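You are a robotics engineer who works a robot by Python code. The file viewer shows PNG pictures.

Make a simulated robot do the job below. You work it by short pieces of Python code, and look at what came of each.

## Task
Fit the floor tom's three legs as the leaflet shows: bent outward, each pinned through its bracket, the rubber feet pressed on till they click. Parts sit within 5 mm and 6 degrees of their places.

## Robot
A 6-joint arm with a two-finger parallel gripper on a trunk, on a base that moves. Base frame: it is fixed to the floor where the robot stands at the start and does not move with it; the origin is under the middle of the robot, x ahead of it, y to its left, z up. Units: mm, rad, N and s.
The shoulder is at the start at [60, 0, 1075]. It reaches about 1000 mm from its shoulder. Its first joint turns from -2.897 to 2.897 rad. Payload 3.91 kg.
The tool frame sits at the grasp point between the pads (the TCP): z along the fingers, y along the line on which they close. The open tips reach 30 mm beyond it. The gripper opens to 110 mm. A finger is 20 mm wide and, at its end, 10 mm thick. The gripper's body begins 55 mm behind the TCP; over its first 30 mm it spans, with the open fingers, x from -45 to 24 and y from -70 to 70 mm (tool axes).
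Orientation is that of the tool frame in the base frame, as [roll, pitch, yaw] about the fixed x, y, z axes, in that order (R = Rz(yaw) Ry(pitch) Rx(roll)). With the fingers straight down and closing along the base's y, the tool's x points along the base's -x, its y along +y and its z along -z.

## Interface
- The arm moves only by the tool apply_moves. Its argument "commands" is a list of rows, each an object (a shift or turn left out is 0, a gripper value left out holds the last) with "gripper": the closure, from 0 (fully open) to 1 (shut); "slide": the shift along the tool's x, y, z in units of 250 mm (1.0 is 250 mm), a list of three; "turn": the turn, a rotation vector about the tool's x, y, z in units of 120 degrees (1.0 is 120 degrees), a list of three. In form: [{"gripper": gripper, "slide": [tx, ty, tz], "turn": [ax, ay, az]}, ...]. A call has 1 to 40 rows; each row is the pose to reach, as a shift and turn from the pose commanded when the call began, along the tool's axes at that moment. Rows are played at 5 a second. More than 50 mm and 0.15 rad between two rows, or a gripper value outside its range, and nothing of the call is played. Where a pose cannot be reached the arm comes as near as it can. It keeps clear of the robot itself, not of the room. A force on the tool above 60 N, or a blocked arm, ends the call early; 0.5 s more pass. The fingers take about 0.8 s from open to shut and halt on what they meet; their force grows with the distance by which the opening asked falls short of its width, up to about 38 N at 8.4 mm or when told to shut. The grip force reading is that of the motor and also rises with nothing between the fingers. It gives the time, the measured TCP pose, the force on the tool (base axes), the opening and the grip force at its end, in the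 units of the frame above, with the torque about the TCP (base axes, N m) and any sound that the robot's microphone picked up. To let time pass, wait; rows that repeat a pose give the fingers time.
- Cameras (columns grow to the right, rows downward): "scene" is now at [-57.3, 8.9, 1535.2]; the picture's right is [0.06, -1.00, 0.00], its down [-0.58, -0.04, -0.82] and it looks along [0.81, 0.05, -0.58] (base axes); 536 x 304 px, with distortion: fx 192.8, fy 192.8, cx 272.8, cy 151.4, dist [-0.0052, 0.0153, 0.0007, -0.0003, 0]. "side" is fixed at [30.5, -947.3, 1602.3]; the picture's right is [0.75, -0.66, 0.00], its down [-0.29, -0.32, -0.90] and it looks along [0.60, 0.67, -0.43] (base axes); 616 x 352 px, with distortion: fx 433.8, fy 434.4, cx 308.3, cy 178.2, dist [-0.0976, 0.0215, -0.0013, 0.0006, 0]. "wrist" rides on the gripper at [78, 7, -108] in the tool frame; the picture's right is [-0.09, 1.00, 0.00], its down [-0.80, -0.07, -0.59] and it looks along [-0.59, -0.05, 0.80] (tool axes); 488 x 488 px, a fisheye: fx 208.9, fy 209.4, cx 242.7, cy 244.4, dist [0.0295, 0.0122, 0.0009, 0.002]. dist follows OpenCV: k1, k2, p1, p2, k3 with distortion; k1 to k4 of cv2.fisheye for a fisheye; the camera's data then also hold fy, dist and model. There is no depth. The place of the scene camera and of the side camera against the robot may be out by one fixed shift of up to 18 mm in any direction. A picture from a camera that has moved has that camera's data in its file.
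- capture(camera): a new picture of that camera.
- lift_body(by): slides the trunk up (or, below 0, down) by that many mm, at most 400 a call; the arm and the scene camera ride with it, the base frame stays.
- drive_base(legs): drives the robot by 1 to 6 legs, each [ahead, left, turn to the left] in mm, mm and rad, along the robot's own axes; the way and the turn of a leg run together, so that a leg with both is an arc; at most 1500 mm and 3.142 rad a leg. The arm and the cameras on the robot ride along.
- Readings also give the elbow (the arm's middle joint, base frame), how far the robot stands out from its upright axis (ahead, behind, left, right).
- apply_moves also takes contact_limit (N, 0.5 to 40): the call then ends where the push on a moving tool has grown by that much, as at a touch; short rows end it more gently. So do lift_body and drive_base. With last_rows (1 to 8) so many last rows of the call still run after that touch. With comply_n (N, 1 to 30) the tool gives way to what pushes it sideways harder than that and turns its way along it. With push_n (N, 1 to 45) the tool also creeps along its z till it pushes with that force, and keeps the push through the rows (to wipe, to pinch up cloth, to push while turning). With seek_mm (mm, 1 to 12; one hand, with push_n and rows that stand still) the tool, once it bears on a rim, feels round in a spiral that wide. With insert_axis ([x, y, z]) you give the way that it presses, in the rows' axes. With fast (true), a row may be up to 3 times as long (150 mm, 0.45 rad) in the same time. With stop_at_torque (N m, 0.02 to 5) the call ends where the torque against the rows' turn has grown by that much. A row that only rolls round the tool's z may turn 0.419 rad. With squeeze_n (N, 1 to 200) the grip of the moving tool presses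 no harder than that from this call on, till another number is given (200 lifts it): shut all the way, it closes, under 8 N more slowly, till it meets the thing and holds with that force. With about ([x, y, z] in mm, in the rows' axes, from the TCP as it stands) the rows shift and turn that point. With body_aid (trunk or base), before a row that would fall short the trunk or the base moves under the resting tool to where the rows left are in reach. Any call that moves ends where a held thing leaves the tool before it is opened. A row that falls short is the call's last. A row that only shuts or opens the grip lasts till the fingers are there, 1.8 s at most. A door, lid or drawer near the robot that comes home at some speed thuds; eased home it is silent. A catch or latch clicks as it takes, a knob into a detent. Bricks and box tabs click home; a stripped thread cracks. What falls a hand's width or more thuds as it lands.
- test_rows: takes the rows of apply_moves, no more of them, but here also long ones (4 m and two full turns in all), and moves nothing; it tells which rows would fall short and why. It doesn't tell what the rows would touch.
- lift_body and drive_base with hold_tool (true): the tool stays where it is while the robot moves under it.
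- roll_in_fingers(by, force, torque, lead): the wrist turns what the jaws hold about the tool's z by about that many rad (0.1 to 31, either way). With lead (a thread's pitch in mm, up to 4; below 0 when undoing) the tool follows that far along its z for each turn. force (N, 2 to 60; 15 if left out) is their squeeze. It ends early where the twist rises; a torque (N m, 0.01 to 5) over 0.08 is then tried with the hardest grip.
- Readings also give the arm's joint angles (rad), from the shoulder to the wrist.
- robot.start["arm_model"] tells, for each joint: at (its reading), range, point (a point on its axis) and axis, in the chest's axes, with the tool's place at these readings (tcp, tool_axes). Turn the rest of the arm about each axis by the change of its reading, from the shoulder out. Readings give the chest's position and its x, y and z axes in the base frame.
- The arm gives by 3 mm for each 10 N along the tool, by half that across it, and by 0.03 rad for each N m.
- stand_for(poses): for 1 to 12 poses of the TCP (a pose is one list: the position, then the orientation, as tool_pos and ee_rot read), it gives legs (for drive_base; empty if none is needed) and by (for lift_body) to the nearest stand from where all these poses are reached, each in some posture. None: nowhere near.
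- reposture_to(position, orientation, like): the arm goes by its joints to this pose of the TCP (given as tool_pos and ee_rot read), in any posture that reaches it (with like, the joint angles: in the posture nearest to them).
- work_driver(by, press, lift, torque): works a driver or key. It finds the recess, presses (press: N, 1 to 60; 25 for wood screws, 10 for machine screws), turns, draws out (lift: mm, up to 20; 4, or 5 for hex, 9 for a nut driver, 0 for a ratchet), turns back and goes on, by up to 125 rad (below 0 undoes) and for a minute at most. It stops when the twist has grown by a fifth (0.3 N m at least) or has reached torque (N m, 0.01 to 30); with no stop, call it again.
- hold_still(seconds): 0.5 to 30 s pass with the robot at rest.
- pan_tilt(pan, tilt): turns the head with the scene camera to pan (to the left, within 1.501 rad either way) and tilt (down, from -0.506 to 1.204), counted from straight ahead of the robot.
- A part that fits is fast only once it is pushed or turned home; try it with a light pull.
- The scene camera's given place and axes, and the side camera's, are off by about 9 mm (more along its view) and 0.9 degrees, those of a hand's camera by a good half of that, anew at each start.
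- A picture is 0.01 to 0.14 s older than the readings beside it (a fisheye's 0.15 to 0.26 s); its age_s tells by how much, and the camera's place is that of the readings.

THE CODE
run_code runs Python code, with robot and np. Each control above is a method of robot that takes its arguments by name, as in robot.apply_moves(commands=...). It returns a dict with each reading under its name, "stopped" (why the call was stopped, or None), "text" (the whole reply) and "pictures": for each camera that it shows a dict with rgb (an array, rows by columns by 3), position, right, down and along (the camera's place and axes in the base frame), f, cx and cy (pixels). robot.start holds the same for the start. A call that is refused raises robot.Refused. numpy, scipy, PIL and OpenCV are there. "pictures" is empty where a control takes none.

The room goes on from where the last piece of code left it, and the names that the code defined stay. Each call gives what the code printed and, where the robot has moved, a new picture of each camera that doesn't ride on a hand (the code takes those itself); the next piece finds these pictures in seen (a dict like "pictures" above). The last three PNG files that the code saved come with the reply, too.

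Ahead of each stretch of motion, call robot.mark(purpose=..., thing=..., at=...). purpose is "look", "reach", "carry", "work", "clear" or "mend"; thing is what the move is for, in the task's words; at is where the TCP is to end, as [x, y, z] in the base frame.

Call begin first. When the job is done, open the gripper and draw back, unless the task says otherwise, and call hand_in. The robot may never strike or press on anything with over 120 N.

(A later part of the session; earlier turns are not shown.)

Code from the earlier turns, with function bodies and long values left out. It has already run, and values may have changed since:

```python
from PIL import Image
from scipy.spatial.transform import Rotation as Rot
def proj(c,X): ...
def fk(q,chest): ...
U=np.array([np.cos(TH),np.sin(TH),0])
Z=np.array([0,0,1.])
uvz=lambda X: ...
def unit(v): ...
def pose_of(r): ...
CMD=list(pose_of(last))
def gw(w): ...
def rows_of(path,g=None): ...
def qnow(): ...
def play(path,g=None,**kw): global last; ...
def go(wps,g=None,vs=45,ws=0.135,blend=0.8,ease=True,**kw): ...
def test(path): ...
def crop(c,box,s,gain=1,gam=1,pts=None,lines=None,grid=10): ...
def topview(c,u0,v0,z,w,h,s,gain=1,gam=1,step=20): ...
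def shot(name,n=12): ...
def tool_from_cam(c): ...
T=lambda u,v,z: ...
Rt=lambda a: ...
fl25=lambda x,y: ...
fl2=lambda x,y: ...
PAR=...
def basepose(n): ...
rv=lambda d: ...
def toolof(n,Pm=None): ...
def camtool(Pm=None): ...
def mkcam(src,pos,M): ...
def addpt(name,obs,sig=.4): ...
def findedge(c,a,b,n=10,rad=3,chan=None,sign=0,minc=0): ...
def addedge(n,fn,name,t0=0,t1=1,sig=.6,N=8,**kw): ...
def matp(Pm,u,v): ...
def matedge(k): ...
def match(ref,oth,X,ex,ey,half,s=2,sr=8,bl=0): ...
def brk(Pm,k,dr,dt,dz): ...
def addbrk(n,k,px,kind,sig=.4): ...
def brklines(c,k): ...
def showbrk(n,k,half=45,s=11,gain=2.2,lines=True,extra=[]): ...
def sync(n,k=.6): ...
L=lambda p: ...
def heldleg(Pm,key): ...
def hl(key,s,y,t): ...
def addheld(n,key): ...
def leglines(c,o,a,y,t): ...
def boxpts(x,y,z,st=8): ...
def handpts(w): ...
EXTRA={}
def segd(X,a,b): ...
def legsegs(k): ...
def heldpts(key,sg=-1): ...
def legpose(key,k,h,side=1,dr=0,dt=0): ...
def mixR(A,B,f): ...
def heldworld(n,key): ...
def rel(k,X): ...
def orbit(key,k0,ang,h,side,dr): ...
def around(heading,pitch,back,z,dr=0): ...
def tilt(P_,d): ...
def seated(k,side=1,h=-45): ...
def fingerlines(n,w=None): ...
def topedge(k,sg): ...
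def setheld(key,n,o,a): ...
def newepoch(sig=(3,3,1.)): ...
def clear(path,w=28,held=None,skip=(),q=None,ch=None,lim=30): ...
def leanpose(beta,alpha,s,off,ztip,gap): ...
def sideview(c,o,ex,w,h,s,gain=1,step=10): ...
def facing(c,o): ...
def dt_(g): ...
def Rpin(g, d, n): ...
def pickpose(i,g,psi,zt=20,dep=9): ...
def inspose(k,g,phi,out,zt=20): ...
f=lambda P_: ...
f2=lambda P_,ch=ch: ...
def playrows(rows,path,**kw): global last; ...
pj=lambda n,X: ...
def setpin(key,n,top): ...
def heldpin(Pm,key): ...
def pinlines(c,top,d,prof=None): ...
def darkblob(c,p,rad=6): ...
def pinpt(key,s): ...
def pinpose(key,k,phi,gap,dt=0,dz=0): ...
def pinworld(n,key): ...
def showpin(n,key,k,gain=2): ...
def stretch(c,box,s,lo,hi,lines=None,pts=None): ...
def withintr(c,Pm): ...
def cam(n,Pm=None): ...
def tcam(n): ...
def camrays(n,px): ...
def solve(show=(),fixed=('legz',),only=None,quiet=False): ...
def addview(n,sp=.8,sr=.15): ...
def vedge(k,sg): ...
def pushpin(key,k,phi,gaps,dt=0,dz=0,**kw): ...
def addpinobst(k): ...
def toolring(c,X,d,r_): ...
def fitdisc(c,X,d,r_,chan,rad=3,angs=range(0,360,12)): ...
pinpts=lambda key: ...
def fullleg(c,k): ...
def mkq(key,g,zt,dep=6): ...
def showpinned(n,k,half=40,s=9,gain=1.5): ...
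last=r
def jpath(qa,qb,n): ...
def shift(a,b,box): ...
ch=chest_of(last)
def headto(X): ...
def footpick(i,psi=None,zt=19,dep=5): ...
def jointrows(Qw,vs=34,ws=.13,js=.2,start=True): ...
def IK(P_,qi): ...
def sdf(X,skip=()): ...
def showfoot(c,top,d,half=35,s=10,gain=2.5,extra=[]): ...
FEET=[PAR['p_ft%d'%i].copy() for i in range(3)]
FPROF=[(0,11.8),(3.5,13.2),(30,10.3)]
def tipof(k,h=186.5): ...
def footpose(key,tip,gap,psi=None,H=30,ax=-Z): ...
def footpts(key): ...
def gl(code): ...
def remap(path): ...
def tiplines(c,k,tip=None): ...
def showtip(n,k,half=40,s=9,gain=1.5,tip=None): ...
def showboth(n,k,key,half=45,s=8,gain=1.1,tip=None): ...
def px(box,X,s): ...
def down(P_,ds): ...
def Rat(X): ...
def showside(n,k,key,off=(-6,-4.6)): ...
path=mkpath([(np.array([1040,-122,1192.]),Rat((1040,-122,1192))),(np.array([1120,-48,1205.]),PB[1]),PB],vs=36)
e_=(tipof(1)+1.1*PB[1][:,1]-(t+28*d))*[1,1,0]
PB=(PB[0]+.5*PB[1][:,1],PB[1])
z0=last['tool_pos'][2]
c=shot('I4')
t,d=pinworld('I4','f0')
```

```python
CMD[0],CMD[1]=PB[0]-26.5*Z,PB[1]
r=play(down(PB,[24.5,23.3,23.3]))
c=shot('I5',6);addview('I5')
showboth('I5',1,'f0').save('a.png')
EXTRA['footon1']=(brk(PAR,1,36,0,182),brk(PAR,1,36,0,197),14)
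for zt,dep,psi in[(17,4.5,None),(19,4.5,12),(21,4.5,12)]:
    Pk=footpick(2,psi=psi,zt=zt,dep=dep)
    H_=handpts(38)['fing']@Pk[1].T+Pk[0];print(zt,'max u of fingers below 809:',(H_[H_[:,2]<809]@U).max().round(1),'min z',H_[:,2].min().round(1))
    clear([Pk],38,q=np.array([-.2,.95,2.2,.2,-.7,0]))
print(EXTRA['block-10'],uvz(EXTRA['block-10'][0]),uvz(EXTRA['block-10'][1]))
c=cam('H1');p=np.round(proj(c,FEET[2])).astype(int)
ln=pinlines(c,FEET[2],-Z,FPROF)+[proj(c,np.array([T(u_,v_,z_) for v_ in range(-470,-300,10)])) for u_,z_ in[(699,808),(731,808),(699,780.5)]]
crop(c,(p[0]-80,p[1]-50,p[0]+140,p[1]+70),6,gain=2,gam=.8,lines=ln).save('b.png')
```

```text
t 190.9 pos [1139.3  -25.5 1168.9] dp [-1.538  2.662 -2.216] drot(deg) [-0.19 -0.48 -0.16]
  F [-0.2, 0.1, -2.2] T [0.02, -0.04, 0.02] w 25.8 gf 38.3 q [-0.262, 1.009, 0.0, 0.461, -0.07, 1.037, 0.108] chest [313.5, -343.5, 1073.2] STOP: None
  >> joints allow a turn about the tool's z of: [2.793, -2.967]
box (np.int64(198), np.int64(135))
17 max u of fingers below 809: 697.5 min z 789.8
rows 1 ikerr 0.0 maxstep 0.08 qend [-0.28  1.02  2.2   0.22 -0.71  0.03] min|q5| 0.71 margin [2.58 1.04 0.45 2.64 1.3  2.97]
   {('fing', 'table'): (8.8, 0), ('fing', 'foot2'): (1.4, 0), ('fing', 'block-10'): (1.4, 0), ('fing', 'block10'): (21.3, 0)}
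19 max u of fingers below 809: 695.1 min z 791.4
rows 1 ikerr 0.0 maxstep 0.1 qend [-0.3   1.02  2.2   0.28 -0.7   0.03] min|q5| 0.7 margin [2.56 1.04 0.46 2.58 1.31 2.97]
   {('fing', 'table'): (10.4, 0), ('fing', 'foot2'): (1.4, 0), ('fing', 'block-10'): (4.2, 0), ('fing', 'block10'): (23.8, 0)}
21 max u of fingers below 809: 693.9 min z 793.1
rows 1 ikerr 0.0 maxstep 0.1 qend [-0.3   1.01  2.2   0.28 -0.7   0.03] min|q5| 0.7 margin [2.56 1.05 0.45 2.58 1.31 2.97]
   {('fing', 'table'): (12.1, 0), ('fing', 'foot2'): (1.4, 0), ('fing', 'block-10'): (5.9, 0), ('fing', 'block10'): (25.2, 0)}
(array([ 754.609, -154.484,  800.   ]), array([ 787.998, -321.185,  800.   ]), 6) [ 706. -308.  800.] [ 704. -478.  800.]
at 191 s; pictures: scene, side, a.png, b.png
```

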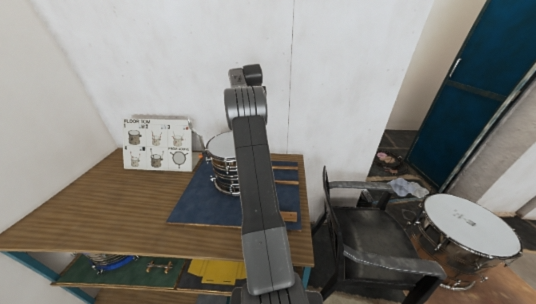

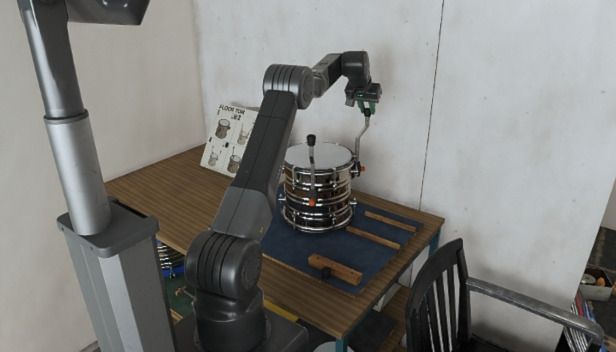

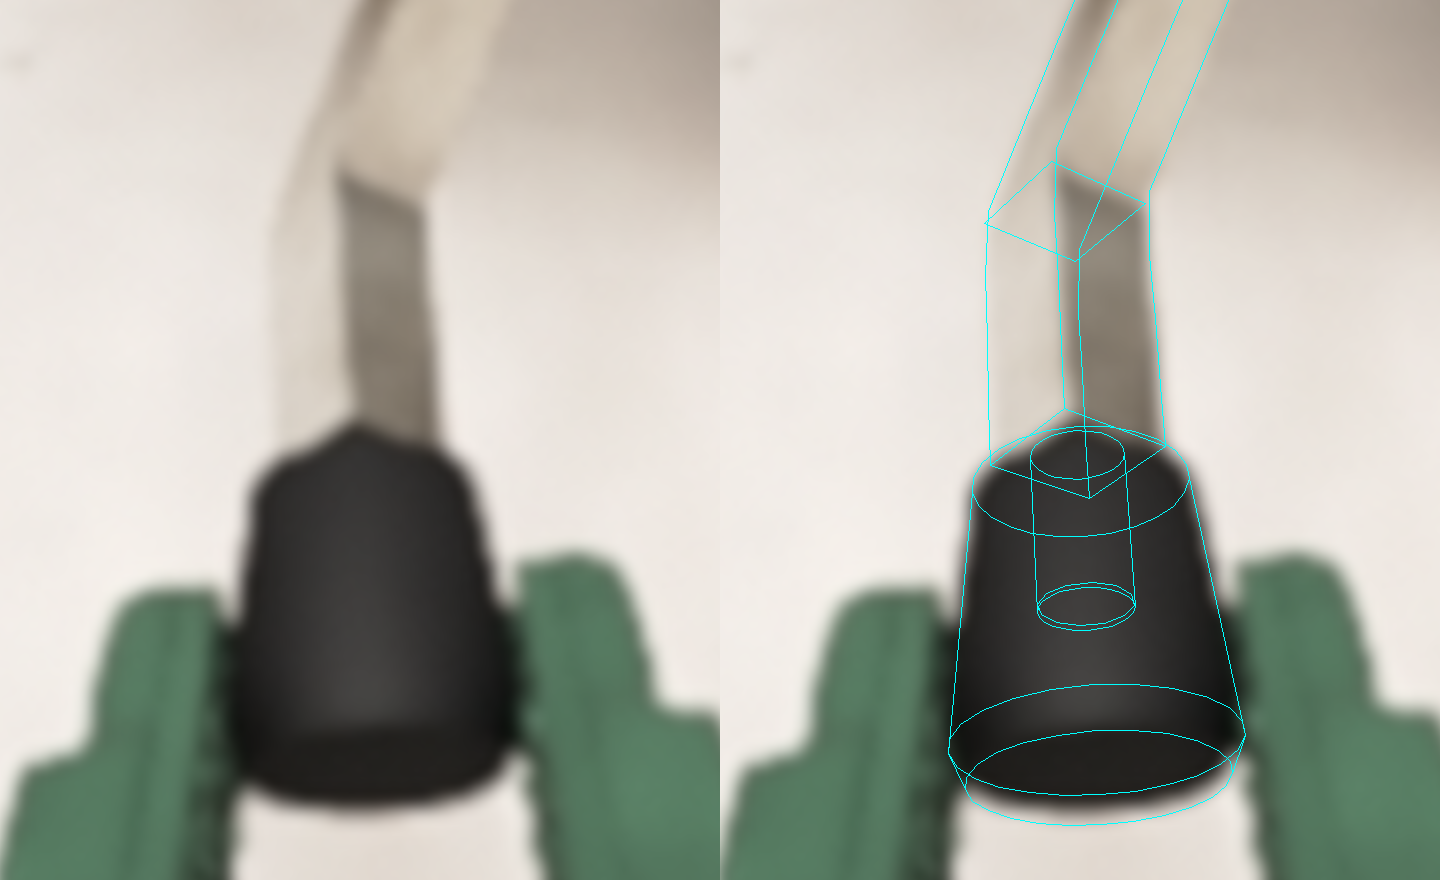

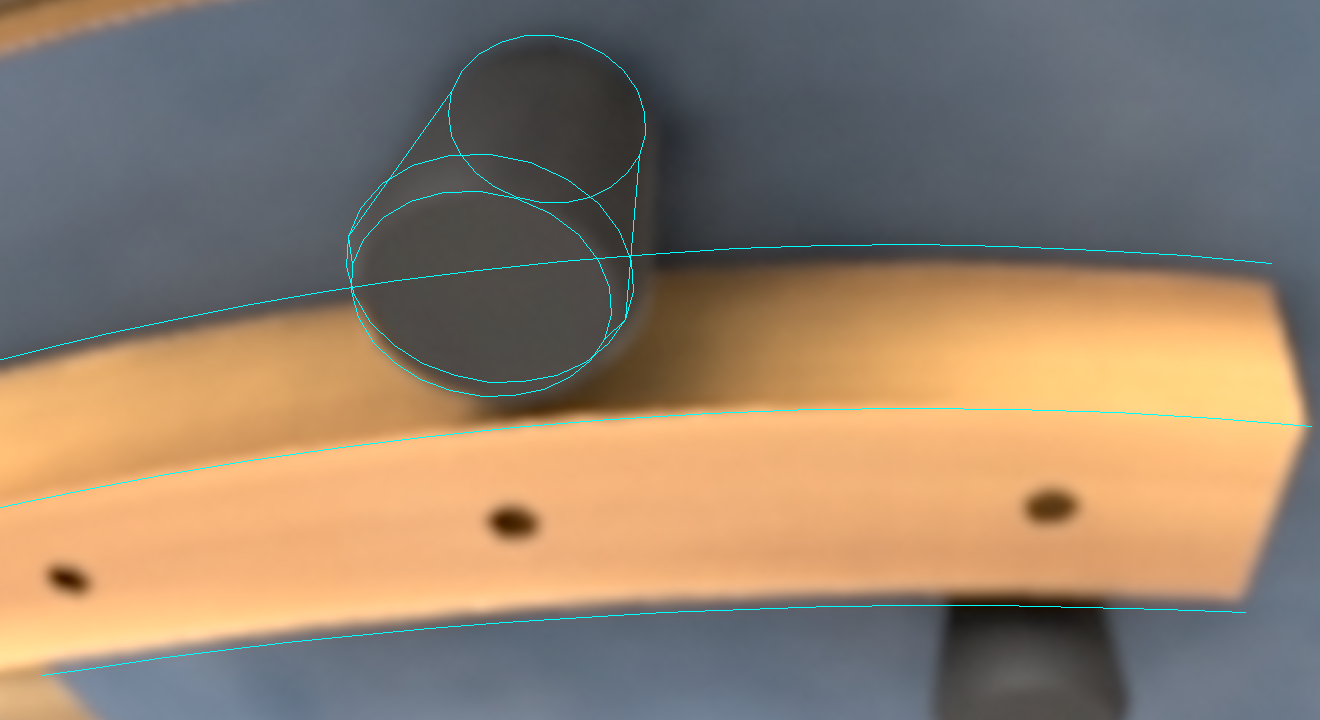

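```python
Pk=footpick(2,psi=12,zt=18.5,dep=4.5)
Pre=(Pk[0]+28*Z-10*Pk[1][:,2],Pk[1])
qs=qnow();ps_,Rs_=fk(qs,ch)[:2];bk=unit(Rs_[:,2]*[1,1,0])
qa=IK((ps_-28*bk+30*Z,Rs_),qs)
Wq=[qs,qa];qq=qa
for X in [(1060,-92,1200),(990,-160,1170),(900,-215,1105)]:
    X=np.array(X,float);qq=IK((X,Rat(X)),qq);Wq.append(qq)
qe=IK(Pre,[-.3,1,2.2,.28,-.7,0])
path,Qp=jointrows(Wq+[qe],vs=36)
for (p,R),q in zip(path,Qp): print(p.round(0),q.round(2))
clear(path,40,lim=50)
test(remap(path))
```

```text
[1131.  -30. 1184.] [-0.26  0.97  0.5  -0.07  1.04  0.11]
[1112.  -39. 1202.] [-0.27  0.9   0.57 -0.07  1.03  0.11]
[1086.  -63. 1207.] [-0.25  0.81  0.73 -0.08  0.98  0.12]
[1063.  -89. 1201.] [-0.24  0.73  0.88 -0.08  0.9   0.14]
[1039. -114. 1194.] [-0.22  0.66  1.02 -0.09  0.83  0.15]
[1015. -139. 1185.] [-0.2   0.59  1.16 -0.1   0.76  0.17]
[ 990. -160. 1170.] [-0.19  0.54  1.29 -0.12  0.69  0.19]
[ 965. -179. 1155.] [-0.18  0.49  1.41 -0.15  0.62  0.23]
[ 939. -197. 1139.] [-0.17  0.45  1.53 -0.19  0.55  0.28]
[ 913. -211. 1119.] [-0.16  0.42  1.65 -0.22  0.47  0.33]
[ 892. -216. 1093.] [-0.16  0.41  1.75 -0.23  0.36  0.33]
[ 872. -215. 1064.] [-0.17  0.42  1.83 -0.21  0.26  0.33]
[ 851. -213. 1034.] [-0.18  0.45  1.91 -0.18  0.16  0.31]
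[ 832. -211. 1004.] [-0.19  0.49  1.98 -0.13  0.05  0.28]
[ 812. -209.  976.] [-0.21  0.53  2.04 -0.07 -0.06  0.25]
[ 792. -210.  946.] [-0.23  0.59  2.09 -0.   -0.17  0.21]
[ 772. -214.  917.] [-0.25  0.67  2.14  0.09 -0.3   0.15]
[ 753. -223.  890.] [-0.28  0.76  2.19  0.19 -0.43  0.08]
[ 738. -234.  868.] [-0.3   0.84  2.21  0.28 -0.54  0.02]
[ 730. -241.  857.] [-0.31  0.88  2.23  0.33 -0.6  -0.02]
rows 20 ikerr 12.4 maxstep 1.06 qend [ 0.23  0.86  2.21  2.79  0.54 -3.  ] min|q5| 0.05 margin [2.6  1.09 0.44 0.04 0.97 0.  ]
   {('fing', 'leg1'): (18.4, 0), ('fing', 'footon1'): (6.5, 0), ('fing', 'foot2'): (15.3, 19), ('fing', 'block-10'): (34.4, 19), ('fing', 'block10'): (46.5, 19), ('fing', 'table'): (46.1, 19)}
every row is in reach
at 191 s; pictures: scene, side
```

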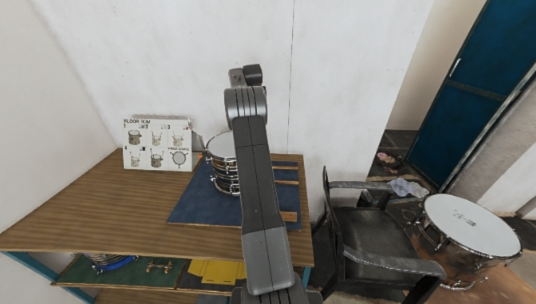

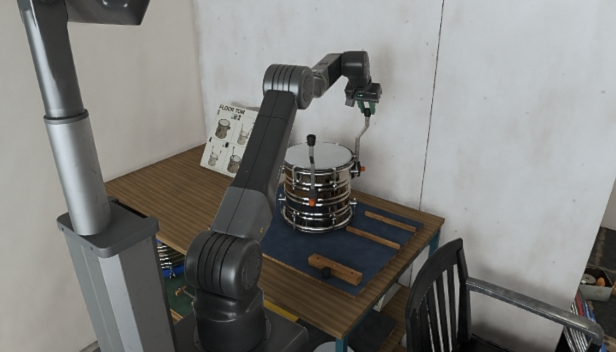

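```python
Q2=Qp.copy();Q2[:,4]+=0.025*np.sign(Q2[:,4])*np.exp(-(Q2[:,4]/.2)**2)
path=[fk(q,ch)[:2] for q in Q2]
print(max(np.linalg.norm(a[0]-b[0]) for a,b in zip(path,path[1:])))
clear(path,40,lim=50,ch=ch)
robot.mark(purpose='clear',thing='second rubber foot',at=[float(x) for x in ps_-28*bk+30*Z])
r=play(down(PB,[25.5]),g=gw(41))
path=remap(path)
tx=robot.test_rows(commands=rows_of(path))['text'];print(tx)
if 'every row' in tx:
    robot.mark(purpose='reach',thing='third rubber foot',at=[float(x) for x in Pk[0]])
    r=play(path)
    c=shot('J1');addview('J1')
    Image.fromarray(np.clip(c['rgb'],0,255).astype('uint8')).resize((976,976)).save('b.png')
    c=cam('J1')
    showfoot(c,FEET[2],-Z,half=35,s=10,extra=[proj(c,np.array([T(u_,v_,z_) for v_ in range(-470,-300,10)])) for u_,z_ in[(699,808),(731,808),(699,780.5)]]).save('a.png')
```

```text
37.91807372802985
rows 20 ikerr 0.0 maxstep 0.16 qend [-0.31  0.88  2.23  0.33 -0.6  -0.02] min|q5| 0.07 margin [2.55 1.09 0.43 2.53 0.97 2.67]
   {('fing', 'leg1'): (18.4, 0), ('fing', 'footon1'): (6.5, 0), ('fing', 'foot2'): (15.3, 19), ('fing', 'block-10'): (34.4, 19), ('fing', 'block10'): (46.5, 19), ('fing', 'table'): (46.1, 19)}
t 191.9 pos [1139.3  -25.4 1168.8] dp [-1.538  2.762 -0.116] drot(deg) [-0.19 -0.35 -0.07]
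  F [0.4, 1.0, -0.8] T [0.0, 0.0, -0.01] w 41.4 gf 0.1 q [-0.262, 1.011, 0.0, 0.457, -0.072, 1.038, 0.108] chest [313.3, -343.7, 1073.2] STOP: None
  >> joints allow a turn about the tool's z of: [2.793, -2.967]
every row is in reach
t 196.5 pos [ 729.5 -241.7  855.4] dp [ 0.878 -0.219 -1.88 ] drot(deg) [-0.28 -0.06  0.12]
  F [-0.2, 0.5, 1.0] T [0.0, 0.04, 0.02] w 41.4 gf 0.1 q [-0.304, 0.881, 0.0, 2.225, 0.319, -0.592, -0.019] chest [312.1, -345.6, 1073.2] STOP: None
  >> joints allow a turn about the tool's z of: [2.967, -2.967]
box (np.int64(207), np.int64(145))
at 197 s; pictures: scene, side, b.png, a.png
```

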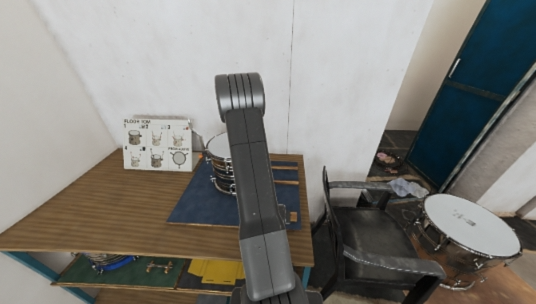

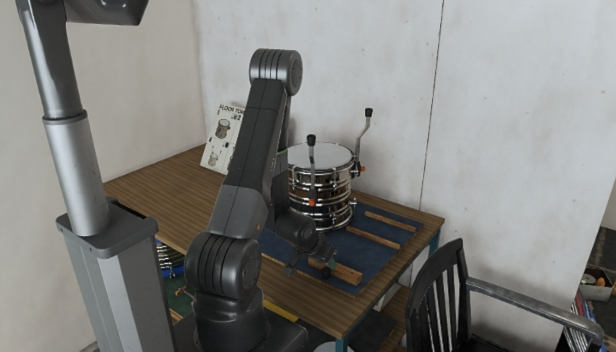

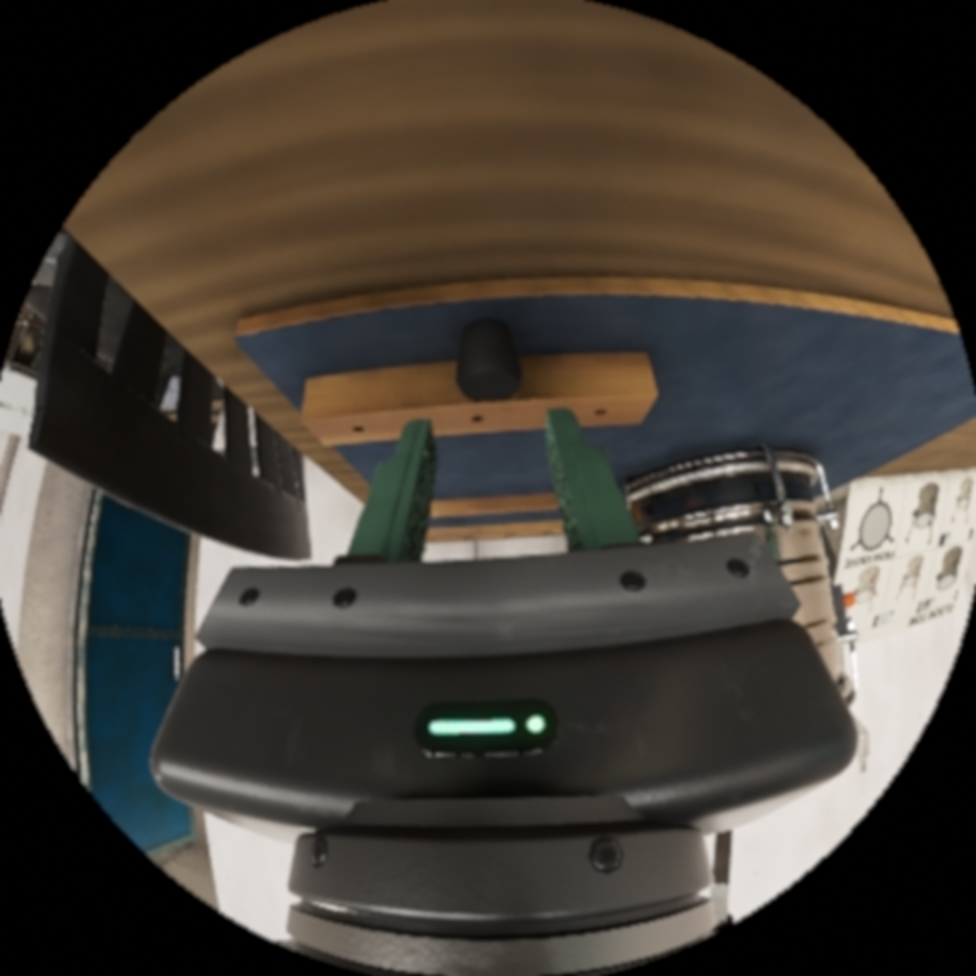

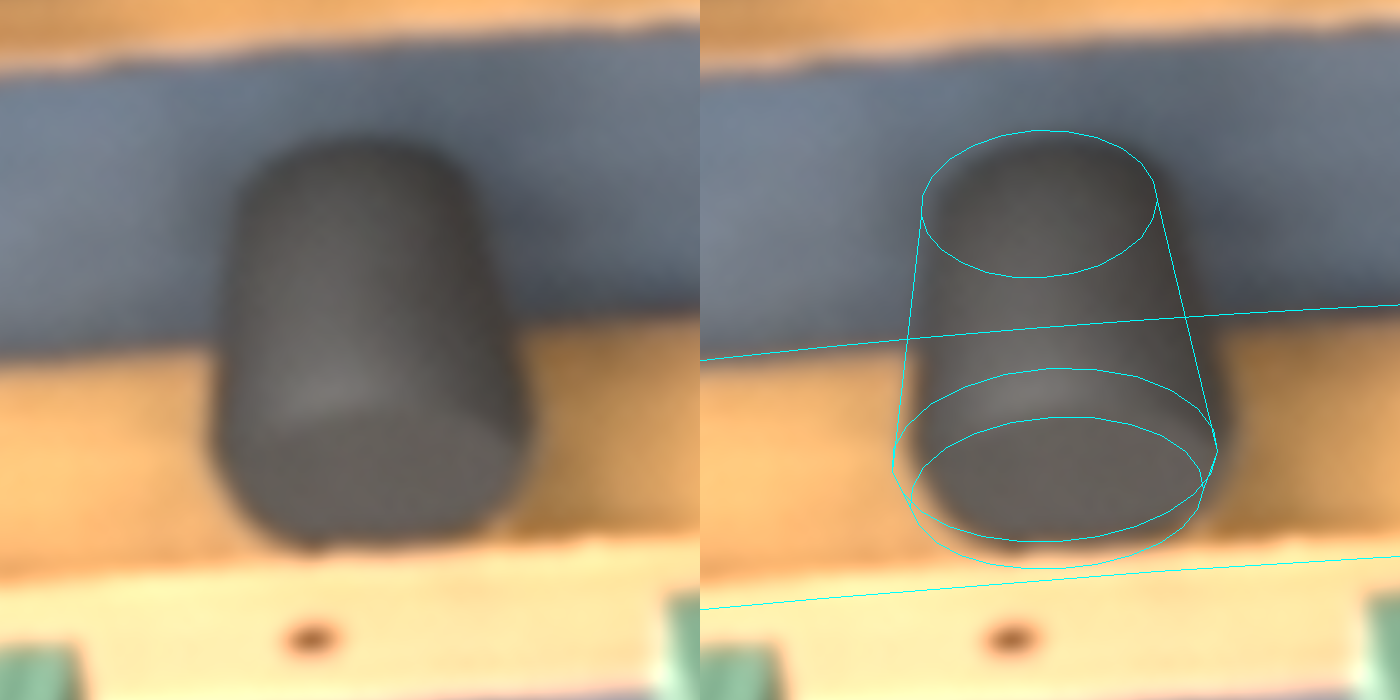

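```python
sync('J1',.6)
Pk=(Pk[0]+1.4*Pk[1][:,1]-.5*Z,Pk[1])
r=go([(Pk[0]+14*Z-3*U,Pk[1]),Pk],vs=25,blend=.3)
c=shot('J2');addview('J2')
setpin('f2','J2',FEET[2])
t,d=pinworld('J2','f2');print(t-FEET[2])
showfoot(cam('J2'),t,d,half=35,s=10).save('a.png')
```

```text
sync [ 0.5  0.4 -1.7] [-0.26 -0.1   0.11]
t 197.6 pos [ 736.1 -237.9  819.1] dp [ 0.744  0.927 -1.59 ] drot(deg) [ 0.12 -0.19  0.29]
  F [0.3, -0.6, 0.7] T [0.02, -0.03, 0.02] w 41.4 gf 0.0 q [-0.304, 1.019, 0.0, 2.187, 0.279, -0.696, 0.031] chest [312.2, -345.5, 1073.3] STOP: None
  >> joints allow a turn about the tool's z of: [2.967, -2.967]
top [-2.364 -1.389 12.869] d [ 0.59  -0.002  0.807]
[-0.294  1.357  0.002]
box (np.int64(209), np.int64(178))
at 198 s; pictures: scene, side, a.png
```

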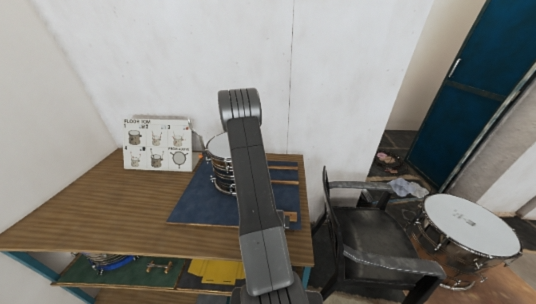

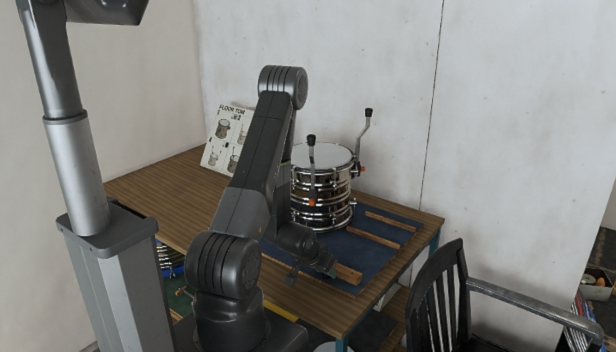

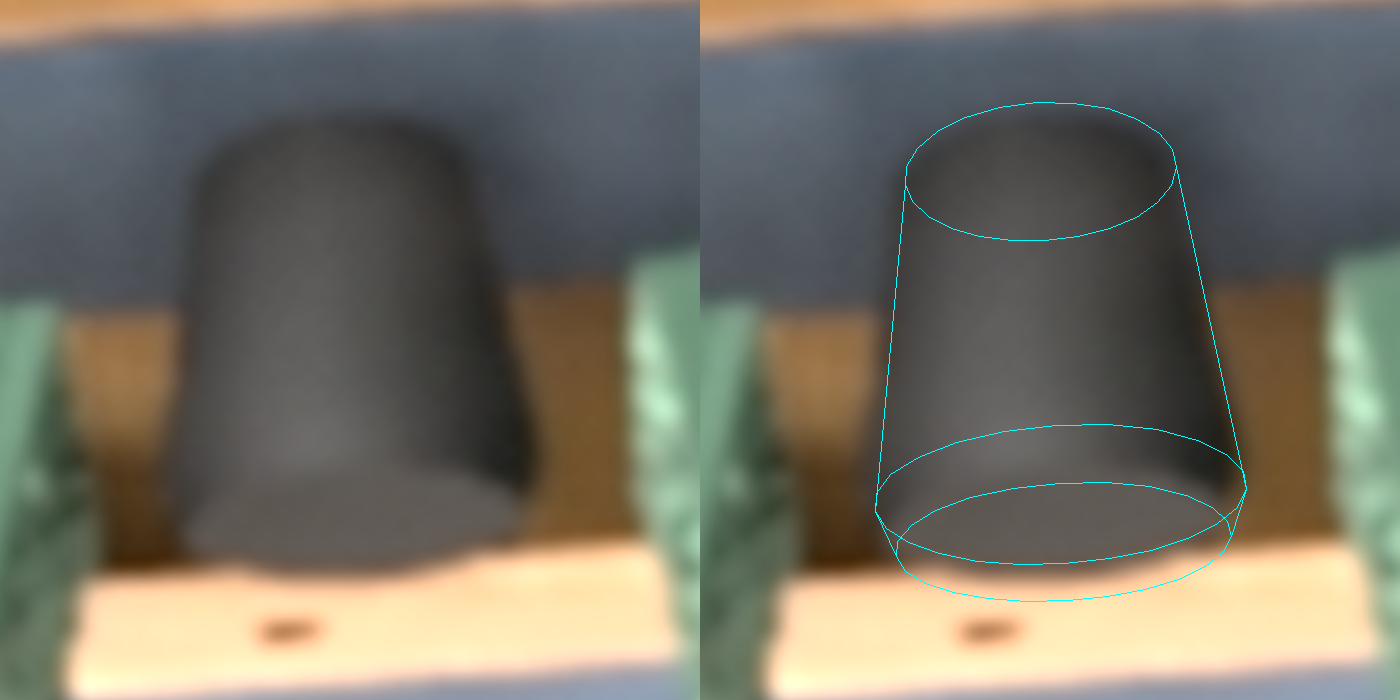

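```python
Pk=(Pk[0]-.6*Pk[1][:,1],Pk[1])
r=play([Pk,Pk],g=1.0)
c=shot('J3');addview('J3')
t,d=pinworld('J3','f2');print(t-FEET[2],d)
showfoot(cam('J3'),t,d,half=35,s=10).save('a.png')
EXTRA.pop('foot2',None)
PC=footpose('f2',tipof(2),13,H=29)
qs=qnow();ps_,Rs_=fk(qs,ch)[:2]
qC=IK(PC,[-0.67,0.88,0.72,-0.08,0.91,0.13]);print(qC)
qa=IK((ps_+35*Z-4*U,Rs_),qs)
Wq=[];qq=qC
for X in [(905,195,1204),(835,100,1196),(765,-10,1150)]:
    X=np.array(X,float);qq=IK((X,Rat(X)),qq);Wq.insert(0,qq)
def cross(Qp):
    Q2=Qp.copy();Q2[:,4]+=np.sign(Q2[:,4])*np.maximum(0,.075-np.abs(Q2[:,4]));return [fk(q,ch)[:2] for q in Q2],Q2
path,Qp=jointrows([qs,qa]+Wq+[qC],vs=36)
path,Qp=cross(Qp)
for (p,R),q in zip(path,Qp): print(p.round(0),(R@heldpin(PAR,'f2')[1]).round(2),q.round(2))
print(max(np.linalg.norm(a[0]-b[0]) for a,b in zip(path,path[1:])))
clear(path+down(PC,[15,26]),26,held=footpts('f2'),lim=60,ch=ch)
test(remap(path))
```

```text
t 198.5 pos [ 735.9 -238.   819.6] dp [ 0.419  1.414 -1.09 ] drot(deg) [ 0.1  -0.13  0.29]
  F [0.4, 1.2, 0.9] T [0.02, -0.05, 0.04] w 26.1 gf 37.6 q [-0.304, 1.018, 0.0, 2.189, 0.279, -0.695, 0.031] chest [312.1, -345.4, 1073.3] STOP: None
  >> joints allow a turn about the tool's z of: [2.967, -2.967]
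[-1.007  1.243  0.602] [ 0.     0.001 -1.   ]
box (np.int64(209), np.int64(178))
[-0.67   0.871  0.655 -0.073  0.987  0.119]
[ 735. -242.  838.] [ 0. -0. -1.] [-0.3   0.96  2.21  0.3  -0.66  0.  ]
[ 735. -237.  864.] [-0.01  0.01 -1.  ] [-0.31  0.85  2.22  0.32 -0.56 -0.02]
[ 740. -213.  889.] [-0.03  0.05 -1.  ] [-0.33  0.75  2.2   0.28 -0.44  0.01]
[ 744. -186.  911.] [-0.04  0.08 -1.  ] [-0.36  0.68  2.17  0.23 -0.33  0.04]
[ 748. -161.  933.] [-0.06  0.09 -0.99] [-0.4   0.61  2.14  0.18 -0.23  0.07]
[ 750. -135.  956.] [-0.07  0.1  -0.99] [-0.43  0.55  2.1   0.12 -0.12  0.11]
[ 759. -106.  989.] [-0.04  0.12 -0.99] [-0.47  0.49  2.06  0.06 -0.08  0.15]
[ 752.  -89. 1008.] [-0.08  0.08 -0.99] [-0.51  0.44  2.01 -0.    0.08  0.18]
[ 753.  -69. 1037.] [-0.07  0.06 -1.  ] [-0.54  0.39  1.96 -0.06  0.18  0.22]
[ 754.  -51. 1066.] [-0.05  0.04 -1.  ] [-0.58  0.35  1.91 -0.11  0.27  0.25]
[ 756.  -35. 1097.] [-0.03  0.02 -1.  ] [-0.61  0.31  1.85 -0.16  0.37  0.28]
[ 760.  -21. 1128.] [-0.01  0.   -1.  ] [-0.63  0.29  1.78 -0.19  0.46  0.3 ]
[ 768.   -5. 1157.] [-0. -0. -1.] [-0.65  0.28  1.7  -0.2   0.54  0.31]
[ 784.   20. 1176.] [ 0. -0. -1.] [-0.66  0.32  1.59 -0.18  0.61  0.28]
[ 802.   48. 1185.] [ 0. -0. -1.] [-0.66  0.38  1.47 -0.15  0.66  0.24]
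[ 820.   77. 1191.] [-0. -0. -1.] [-0.67  0.45  1.36 -0.13  0.71  0.21]
[ 839.  105. 1197.] [-0. -0. -1.] [-0.67  0.52  1.24 -0.11  0.76  0.18]
[ 858.  133. 1204.] [-0. -0. -1.] [-0.67  0.59  1.11 -0.1   0.82  0.16]
[ 879.  161. 1207.] [-0. -0. -1.] [-0.67  0.67  0.97 -0.09  0.88  0.15]
[ 900.  188. 1205.] [-0. -0. -1.] [-0.68  0.75  0.83 -0.08  0.93  0.13]
[ 918.  209. 1200.] [-0. -0. -1.] [-0.67  0.83  0.72 -0.08  0.97  0.12]
[ 928.  218. 1194.] [-0. -0. -1.] [-0.67  0.87  0.65 -0.07  0.99  0.12]
44.76024538726595
rows 24 ikerr 0.0 maxstep 0.15 qend [-0.67  0.88  0.71 -0.08  0.92  0.12] min|q5| 0.07 margin [2.19 1.1  0.44 2.54 1.02 2.69]
   {('fing', 'table'): (26.7, 0), ('fing', 'block-10'): (15.9, 0), ('fing', 'block10'): (30.0, 0), ('held', 'table'): (17.9, 0), ('held', 'block-10'): (10.4, 0), ('held', 'block10'): (30.4, 0), ('fing', 'pinin0'): (50.3, 6), ('held', 'pinin0'): (50.3, 6), ('body', 'leg0'): (25.5, 9), ('body', 'footon0'): (12.9, 10), ('fing', 'leg0'): (47.4, 10), ('fing', 'footon0'): (49.3, 10), ('fing', 'leg2'): (5.0, 23), ('held', 'leg2'): (2.3, 23)}
every row is in reach
at 199 s; pictures: scene, side, a.png
```

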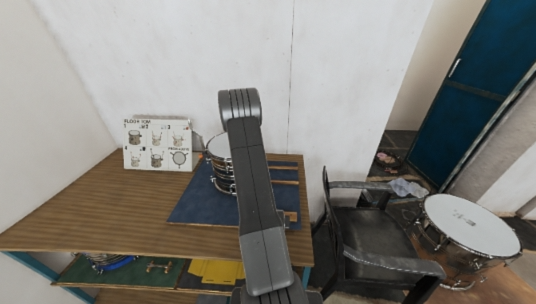

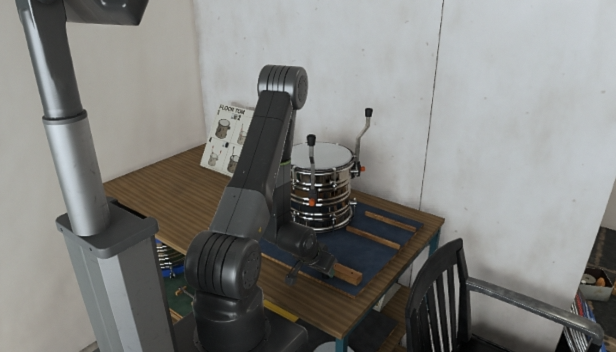

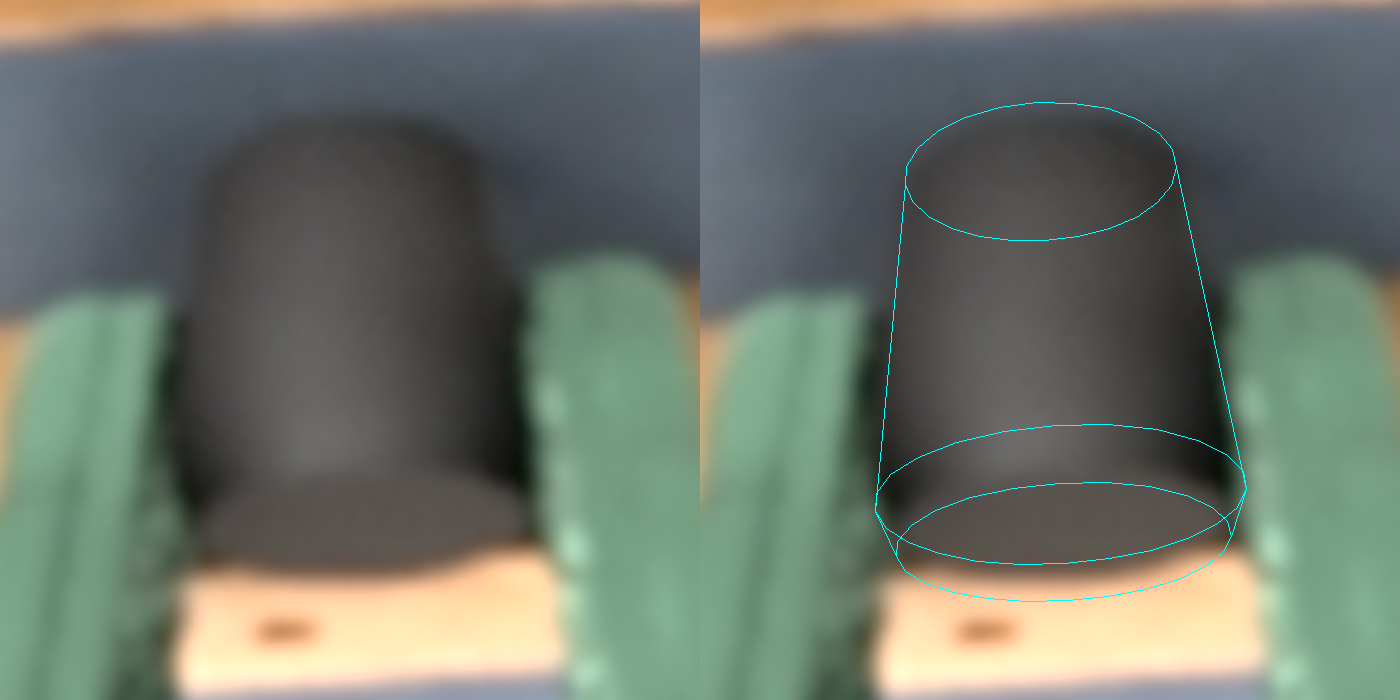

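```python
PAR['f2'][:3]+=[.45,0,-.1]
PC=footpose('f2',tipof(2),13,H=29);qC=IK(PC,qC)
Wq=[];qq=qC
for X in [(903,193,1204),(820,98,1196),(730,-25,1150)]:
    X=np.array(X,float);qq=IK((X,Rat(X)),qq);Wq.insert(0,qq)
best=None
for vs in np.arange(32,39,.5):
    path,Qp=jointrows([qs,qa]+Wq+[qC],vs=vs);m=np.abs(Qp[:,4]).min()
    if best is None or m>best[0]:best=(m,Qp)
path,Qp=cross(best[1]);print(best[0],max(np.linalg.norm(a[0]-b[0]) for a,b in zip(path,path[1:])))
import io,contextlib
clear(path,26,held=footpts('f2'),lim=50,ch=ch)
sync('J3',.6)
path=remap(path);e_=PC[0]-path[-1][0];print(e_)
dR=Rot.from_matrix(PC[1]@path[-1][1].T).as_rotvec();n_=len(path)
ff=np.clip((np.arange(n_)-(n_-9))/8,0,1)
path=[(p+e_*f,Rot.from_rotvec(dR*f).as_matrix()@R) for f,(p,R) in zip(ff,path)]
tx=robot.test_rows(commands=rows_of(path))['text'];print(tx)
mind=min(min(sdf(handpts(26)['body']@R.T+p)[o].min() for o in('footon0','leg0','pinin0')) for p,R in path);print(mind)
if 'every row' in tx and mind>25:
    robot.mark(purpose='carry',thing='third rubber foot',at=[float(x) for x in PC[0]-26*Z])
    r=play(path)
    c=shot('K1');addview('K1')
    t,d=pinworld('K1','f2');print(rel(2,t+28*d),d)
    showboth('K1',2,'f2').save('a.png')
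    showside('K1',2,'f2').save('c.png')
    Image.fromarray(np.clip(c['rgb'],0,255).astype('uint8')).resize((976,976)).save('b.png')
```

```text
0.04625834316138194 37.90016867827744
rows 23 ikerr 0.0 maxstep 0.15 qend [-0.67  0.87  0.65 -0.07  0.99  0.12] min|q5| 0.07 margin [2.17 1.1  0.44 2.54 1.02 2.66]
   {('fing', 'table'): (25.9, 0), ('fing', 'block-10'): (15.2, 0), ('fing', 'block10'): (29.4, 0), ('held', 'table'): (16.8, 0), ('held', 'block-10'): (10.8, 0), ('held', 'block10'): (30.6, 0), ('body', 'footon0'): (43.7, 10), ('fing', 'leg2'): (20.7, 22), ('held', 'leg2'): (11.5, 22)}
sync [ 0.5  0.7 -0.4] [ 0.09 -0.16  0.22]
[ 1.817 -1.374  1.73 ]
every row is in reach
45.01638689960668
t 200.4 pos [ 732.2 -108.2  987.8] dp [-196.562 -326.495 -206.798] drot(deg) [  5.52   4.48 -13.99]
  F [-0.3, 0.3, -0.1] T [0.01, -0.03, 0.0] w 26.1 gf 38.0 q [-0.499, 0.445, 0.0, 2.084, 0.15, -0.026, 0.065] chest [311.6, -345.5, 1073.2] STOP: None
  >> out of reach, approached as far as the arm can: row 8 (row 8: the arm can't take that pose from this posture; short by 21.0 mm and 0.07 rad)
  >> joints allow a turn about the tool's z of: [3.316, -3.316]
[-244.404  255.465   -5.935] [-0.066  0.103 -0.992]
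box (np.int64(198), np.int64(134))
at 200 s; pictures: scene, side, a.png, c.png, b.png
```

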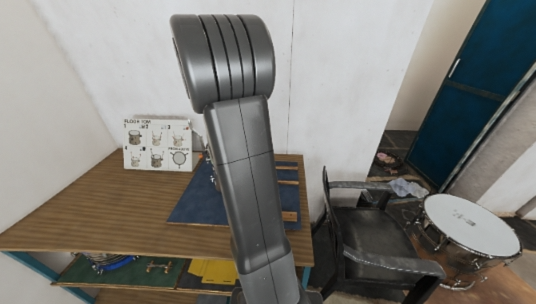

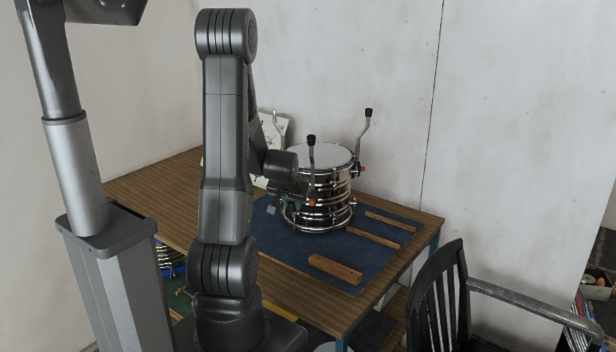

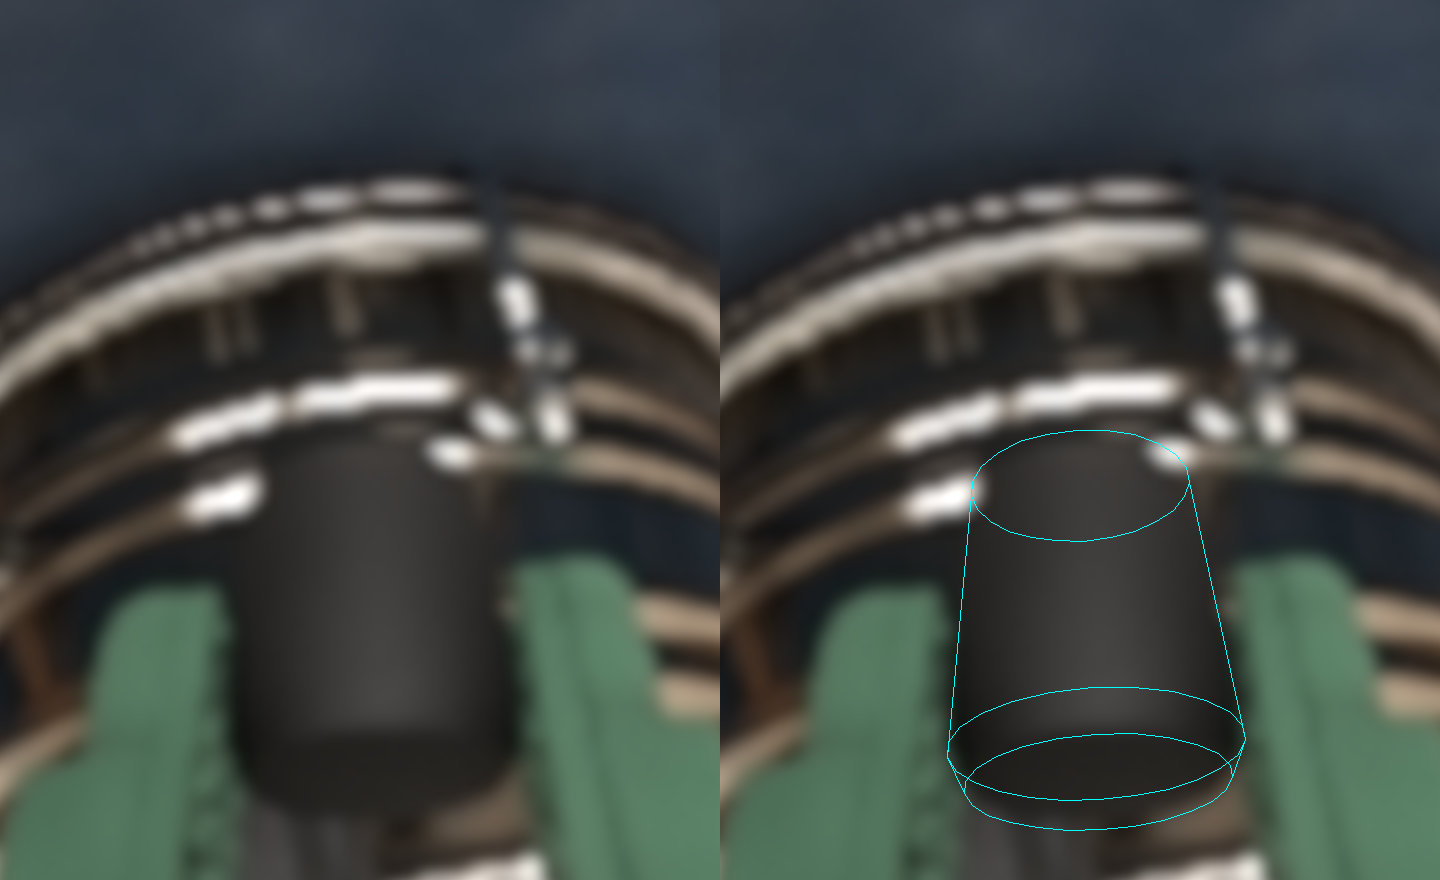

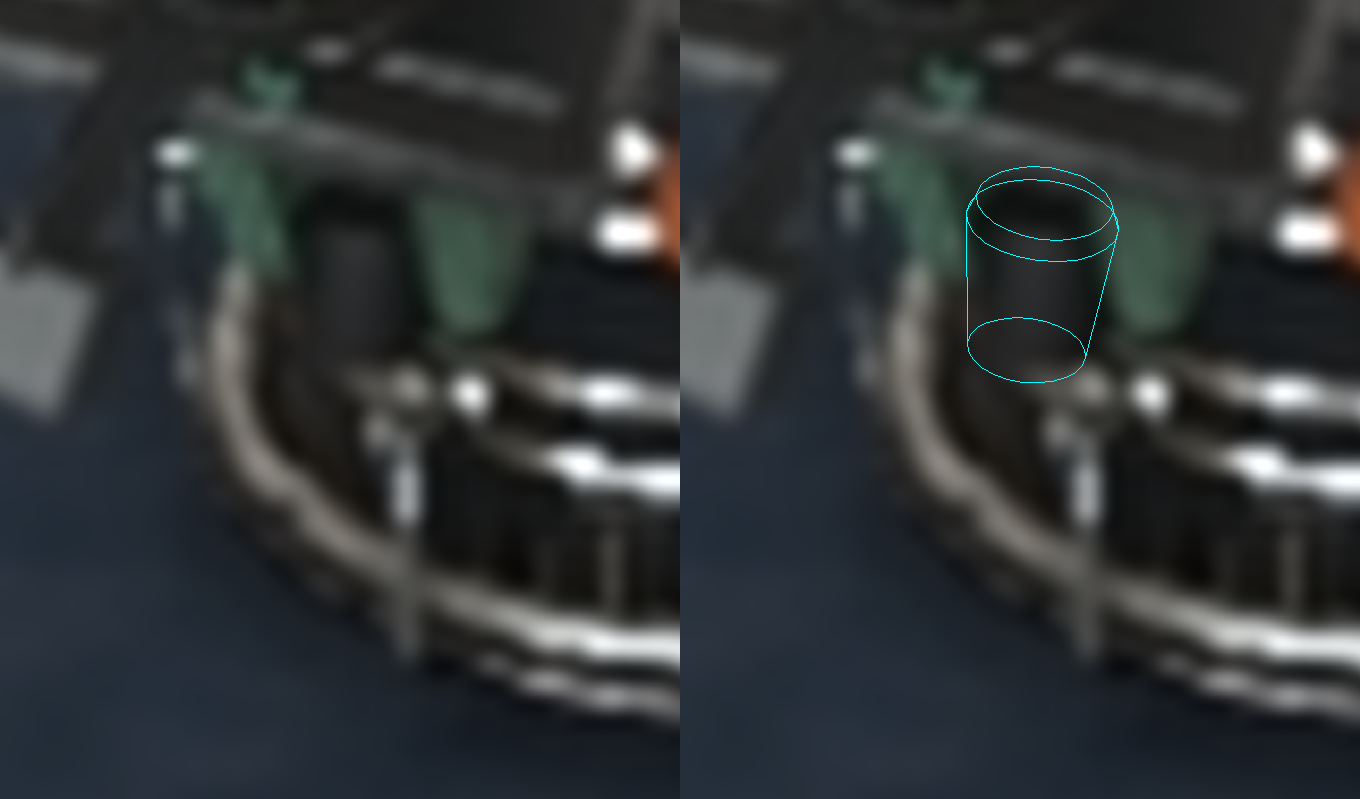

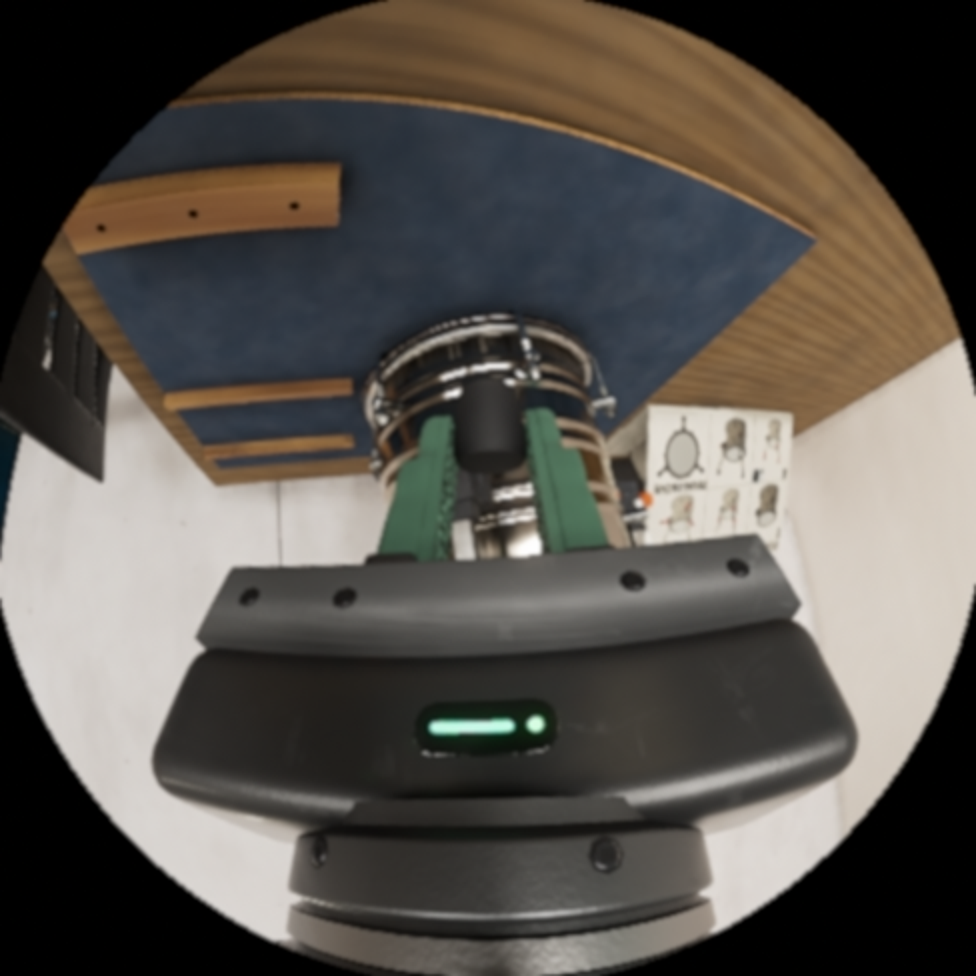

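```python
CMD[0],CMD[1]=basepose('K1')
qs=qnow()
qa=qs+[-.04,-.06,-.035,-.02,.16,.02]
path,Qp=jointrows([qs,qa]+Wq+[qC],vs=34)
Qp=Qp[np.abs(Qp[:,4])>.08];path=[fk(q,ch)[:2] for q in Qp]
for (p,R),q in list(zip(path,Qp))[:5]: print(p.round(0),q.round(2))
clear(path,26,held=footpts('f2'),lim=50,ch=ch)
def landon(path,P_,m=8):
    e_=P_[0]-path[-1][0];print(e_);dR=Rot.from_matrix(P_[1]@path[-1][1].T).as_rotvec();n_=len(path)
    ff=np.clip((np.arange(n_)-(n_-m-1))/m,0,1)
    return [(p+e_*f,Rot.from_rotvec(dR*f).as_matrix()@R) for f,(p,R) in zip(ff,path)]
path=landon(remap(path),PC)
print(np.linalg.norm(path[0][0]-CMD[0]),Rot.from_matrix(path[0][1]@CMD[1].T).magnitude())
tx=robot.test_rows(commands=rows_of(path))['text'];print(tx)
mind=min(min(sdf(handpts(26)['body']@R.T+p)[o].min() for o in('footon0','leg0','pinin0')) for p,R in path);print(mind)
if 'every row' in tx and mind>25:
    r=play(path)
    if 'out of reach' in r['text']: CMD[0],CMD[1]=pose_of(r)
    c=shot('K2');addview('K2')
    t,d=pinworld('K2','f2');print(rel(2,t+28*d),d)
    showboth('K2',2,'f2').save('a.png')
    showside('K2',2,'f2').save('c.png')
    Image.fromarray(np.clip(c['rgb'],0,255).astype('uint8')).resize((976,976)).save('b.png')
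```

```text
[ 716.  -87. 1018.] [-0.56  0.36  2.03  0.11  0.19  0.1 ]
[ 714.  -69. 1047.] [-0.6   0.31  1.99  0.03  0.28  0.16]
[ 715.  -54. 1077.] [-0.63  0.27  1.95 -0.07  0.35  0.23]
[ 719.  -42. 1107.] [-0.66  0.23  1.91 -0.15  0.42  0.29]
[ 726.  -30. 1138.] [-0.68  0.21  1.85 -0.22  0.48  0.34]
rows 16 ikerr 0.0 maxstep 0.21 qend [-0.67  0.87  0.65 -0.07  0.99  0.12] min|q5| 0.19 margin [2.17 1.19 0.62 2.64 1.02 2.66]
   {('body', 'footon0'): (47.5, 3), ('fing', 'leg2'): (20.7, 15), ('held', 'leg2'): (11.5, 15)}
[ 3.429 -2.755  2.134]
40.517012879626186 0.10660575558503815
every row is in reach
49.209698993326356
t 204.1 pos [ 932.1  217.3 1198.2] dp [ 3.338 -0.995  3.602] drot(deg) [ 0.21 -0.26 -0.08]
  F [0.4, -0.2, 0.4] T [-0.02, -0.05, 0.02] w 26.1 gf 37.8 q [-0.661, 0.869, 0.0, 0.642, -0.066, 0.993, 0.112] chest [312.0, -343.4, 1073.1] STOP: None
  >> joints allow a turn about the tool's z of: [2.793, -2.967]
[ 34.916  -2.481 204.251] [ 0.004  0.004 -1.   ]
box (np.int64(198), np.int64(134))
at 204 s; pictures: scene, side, a.png, c.png, b.png
```

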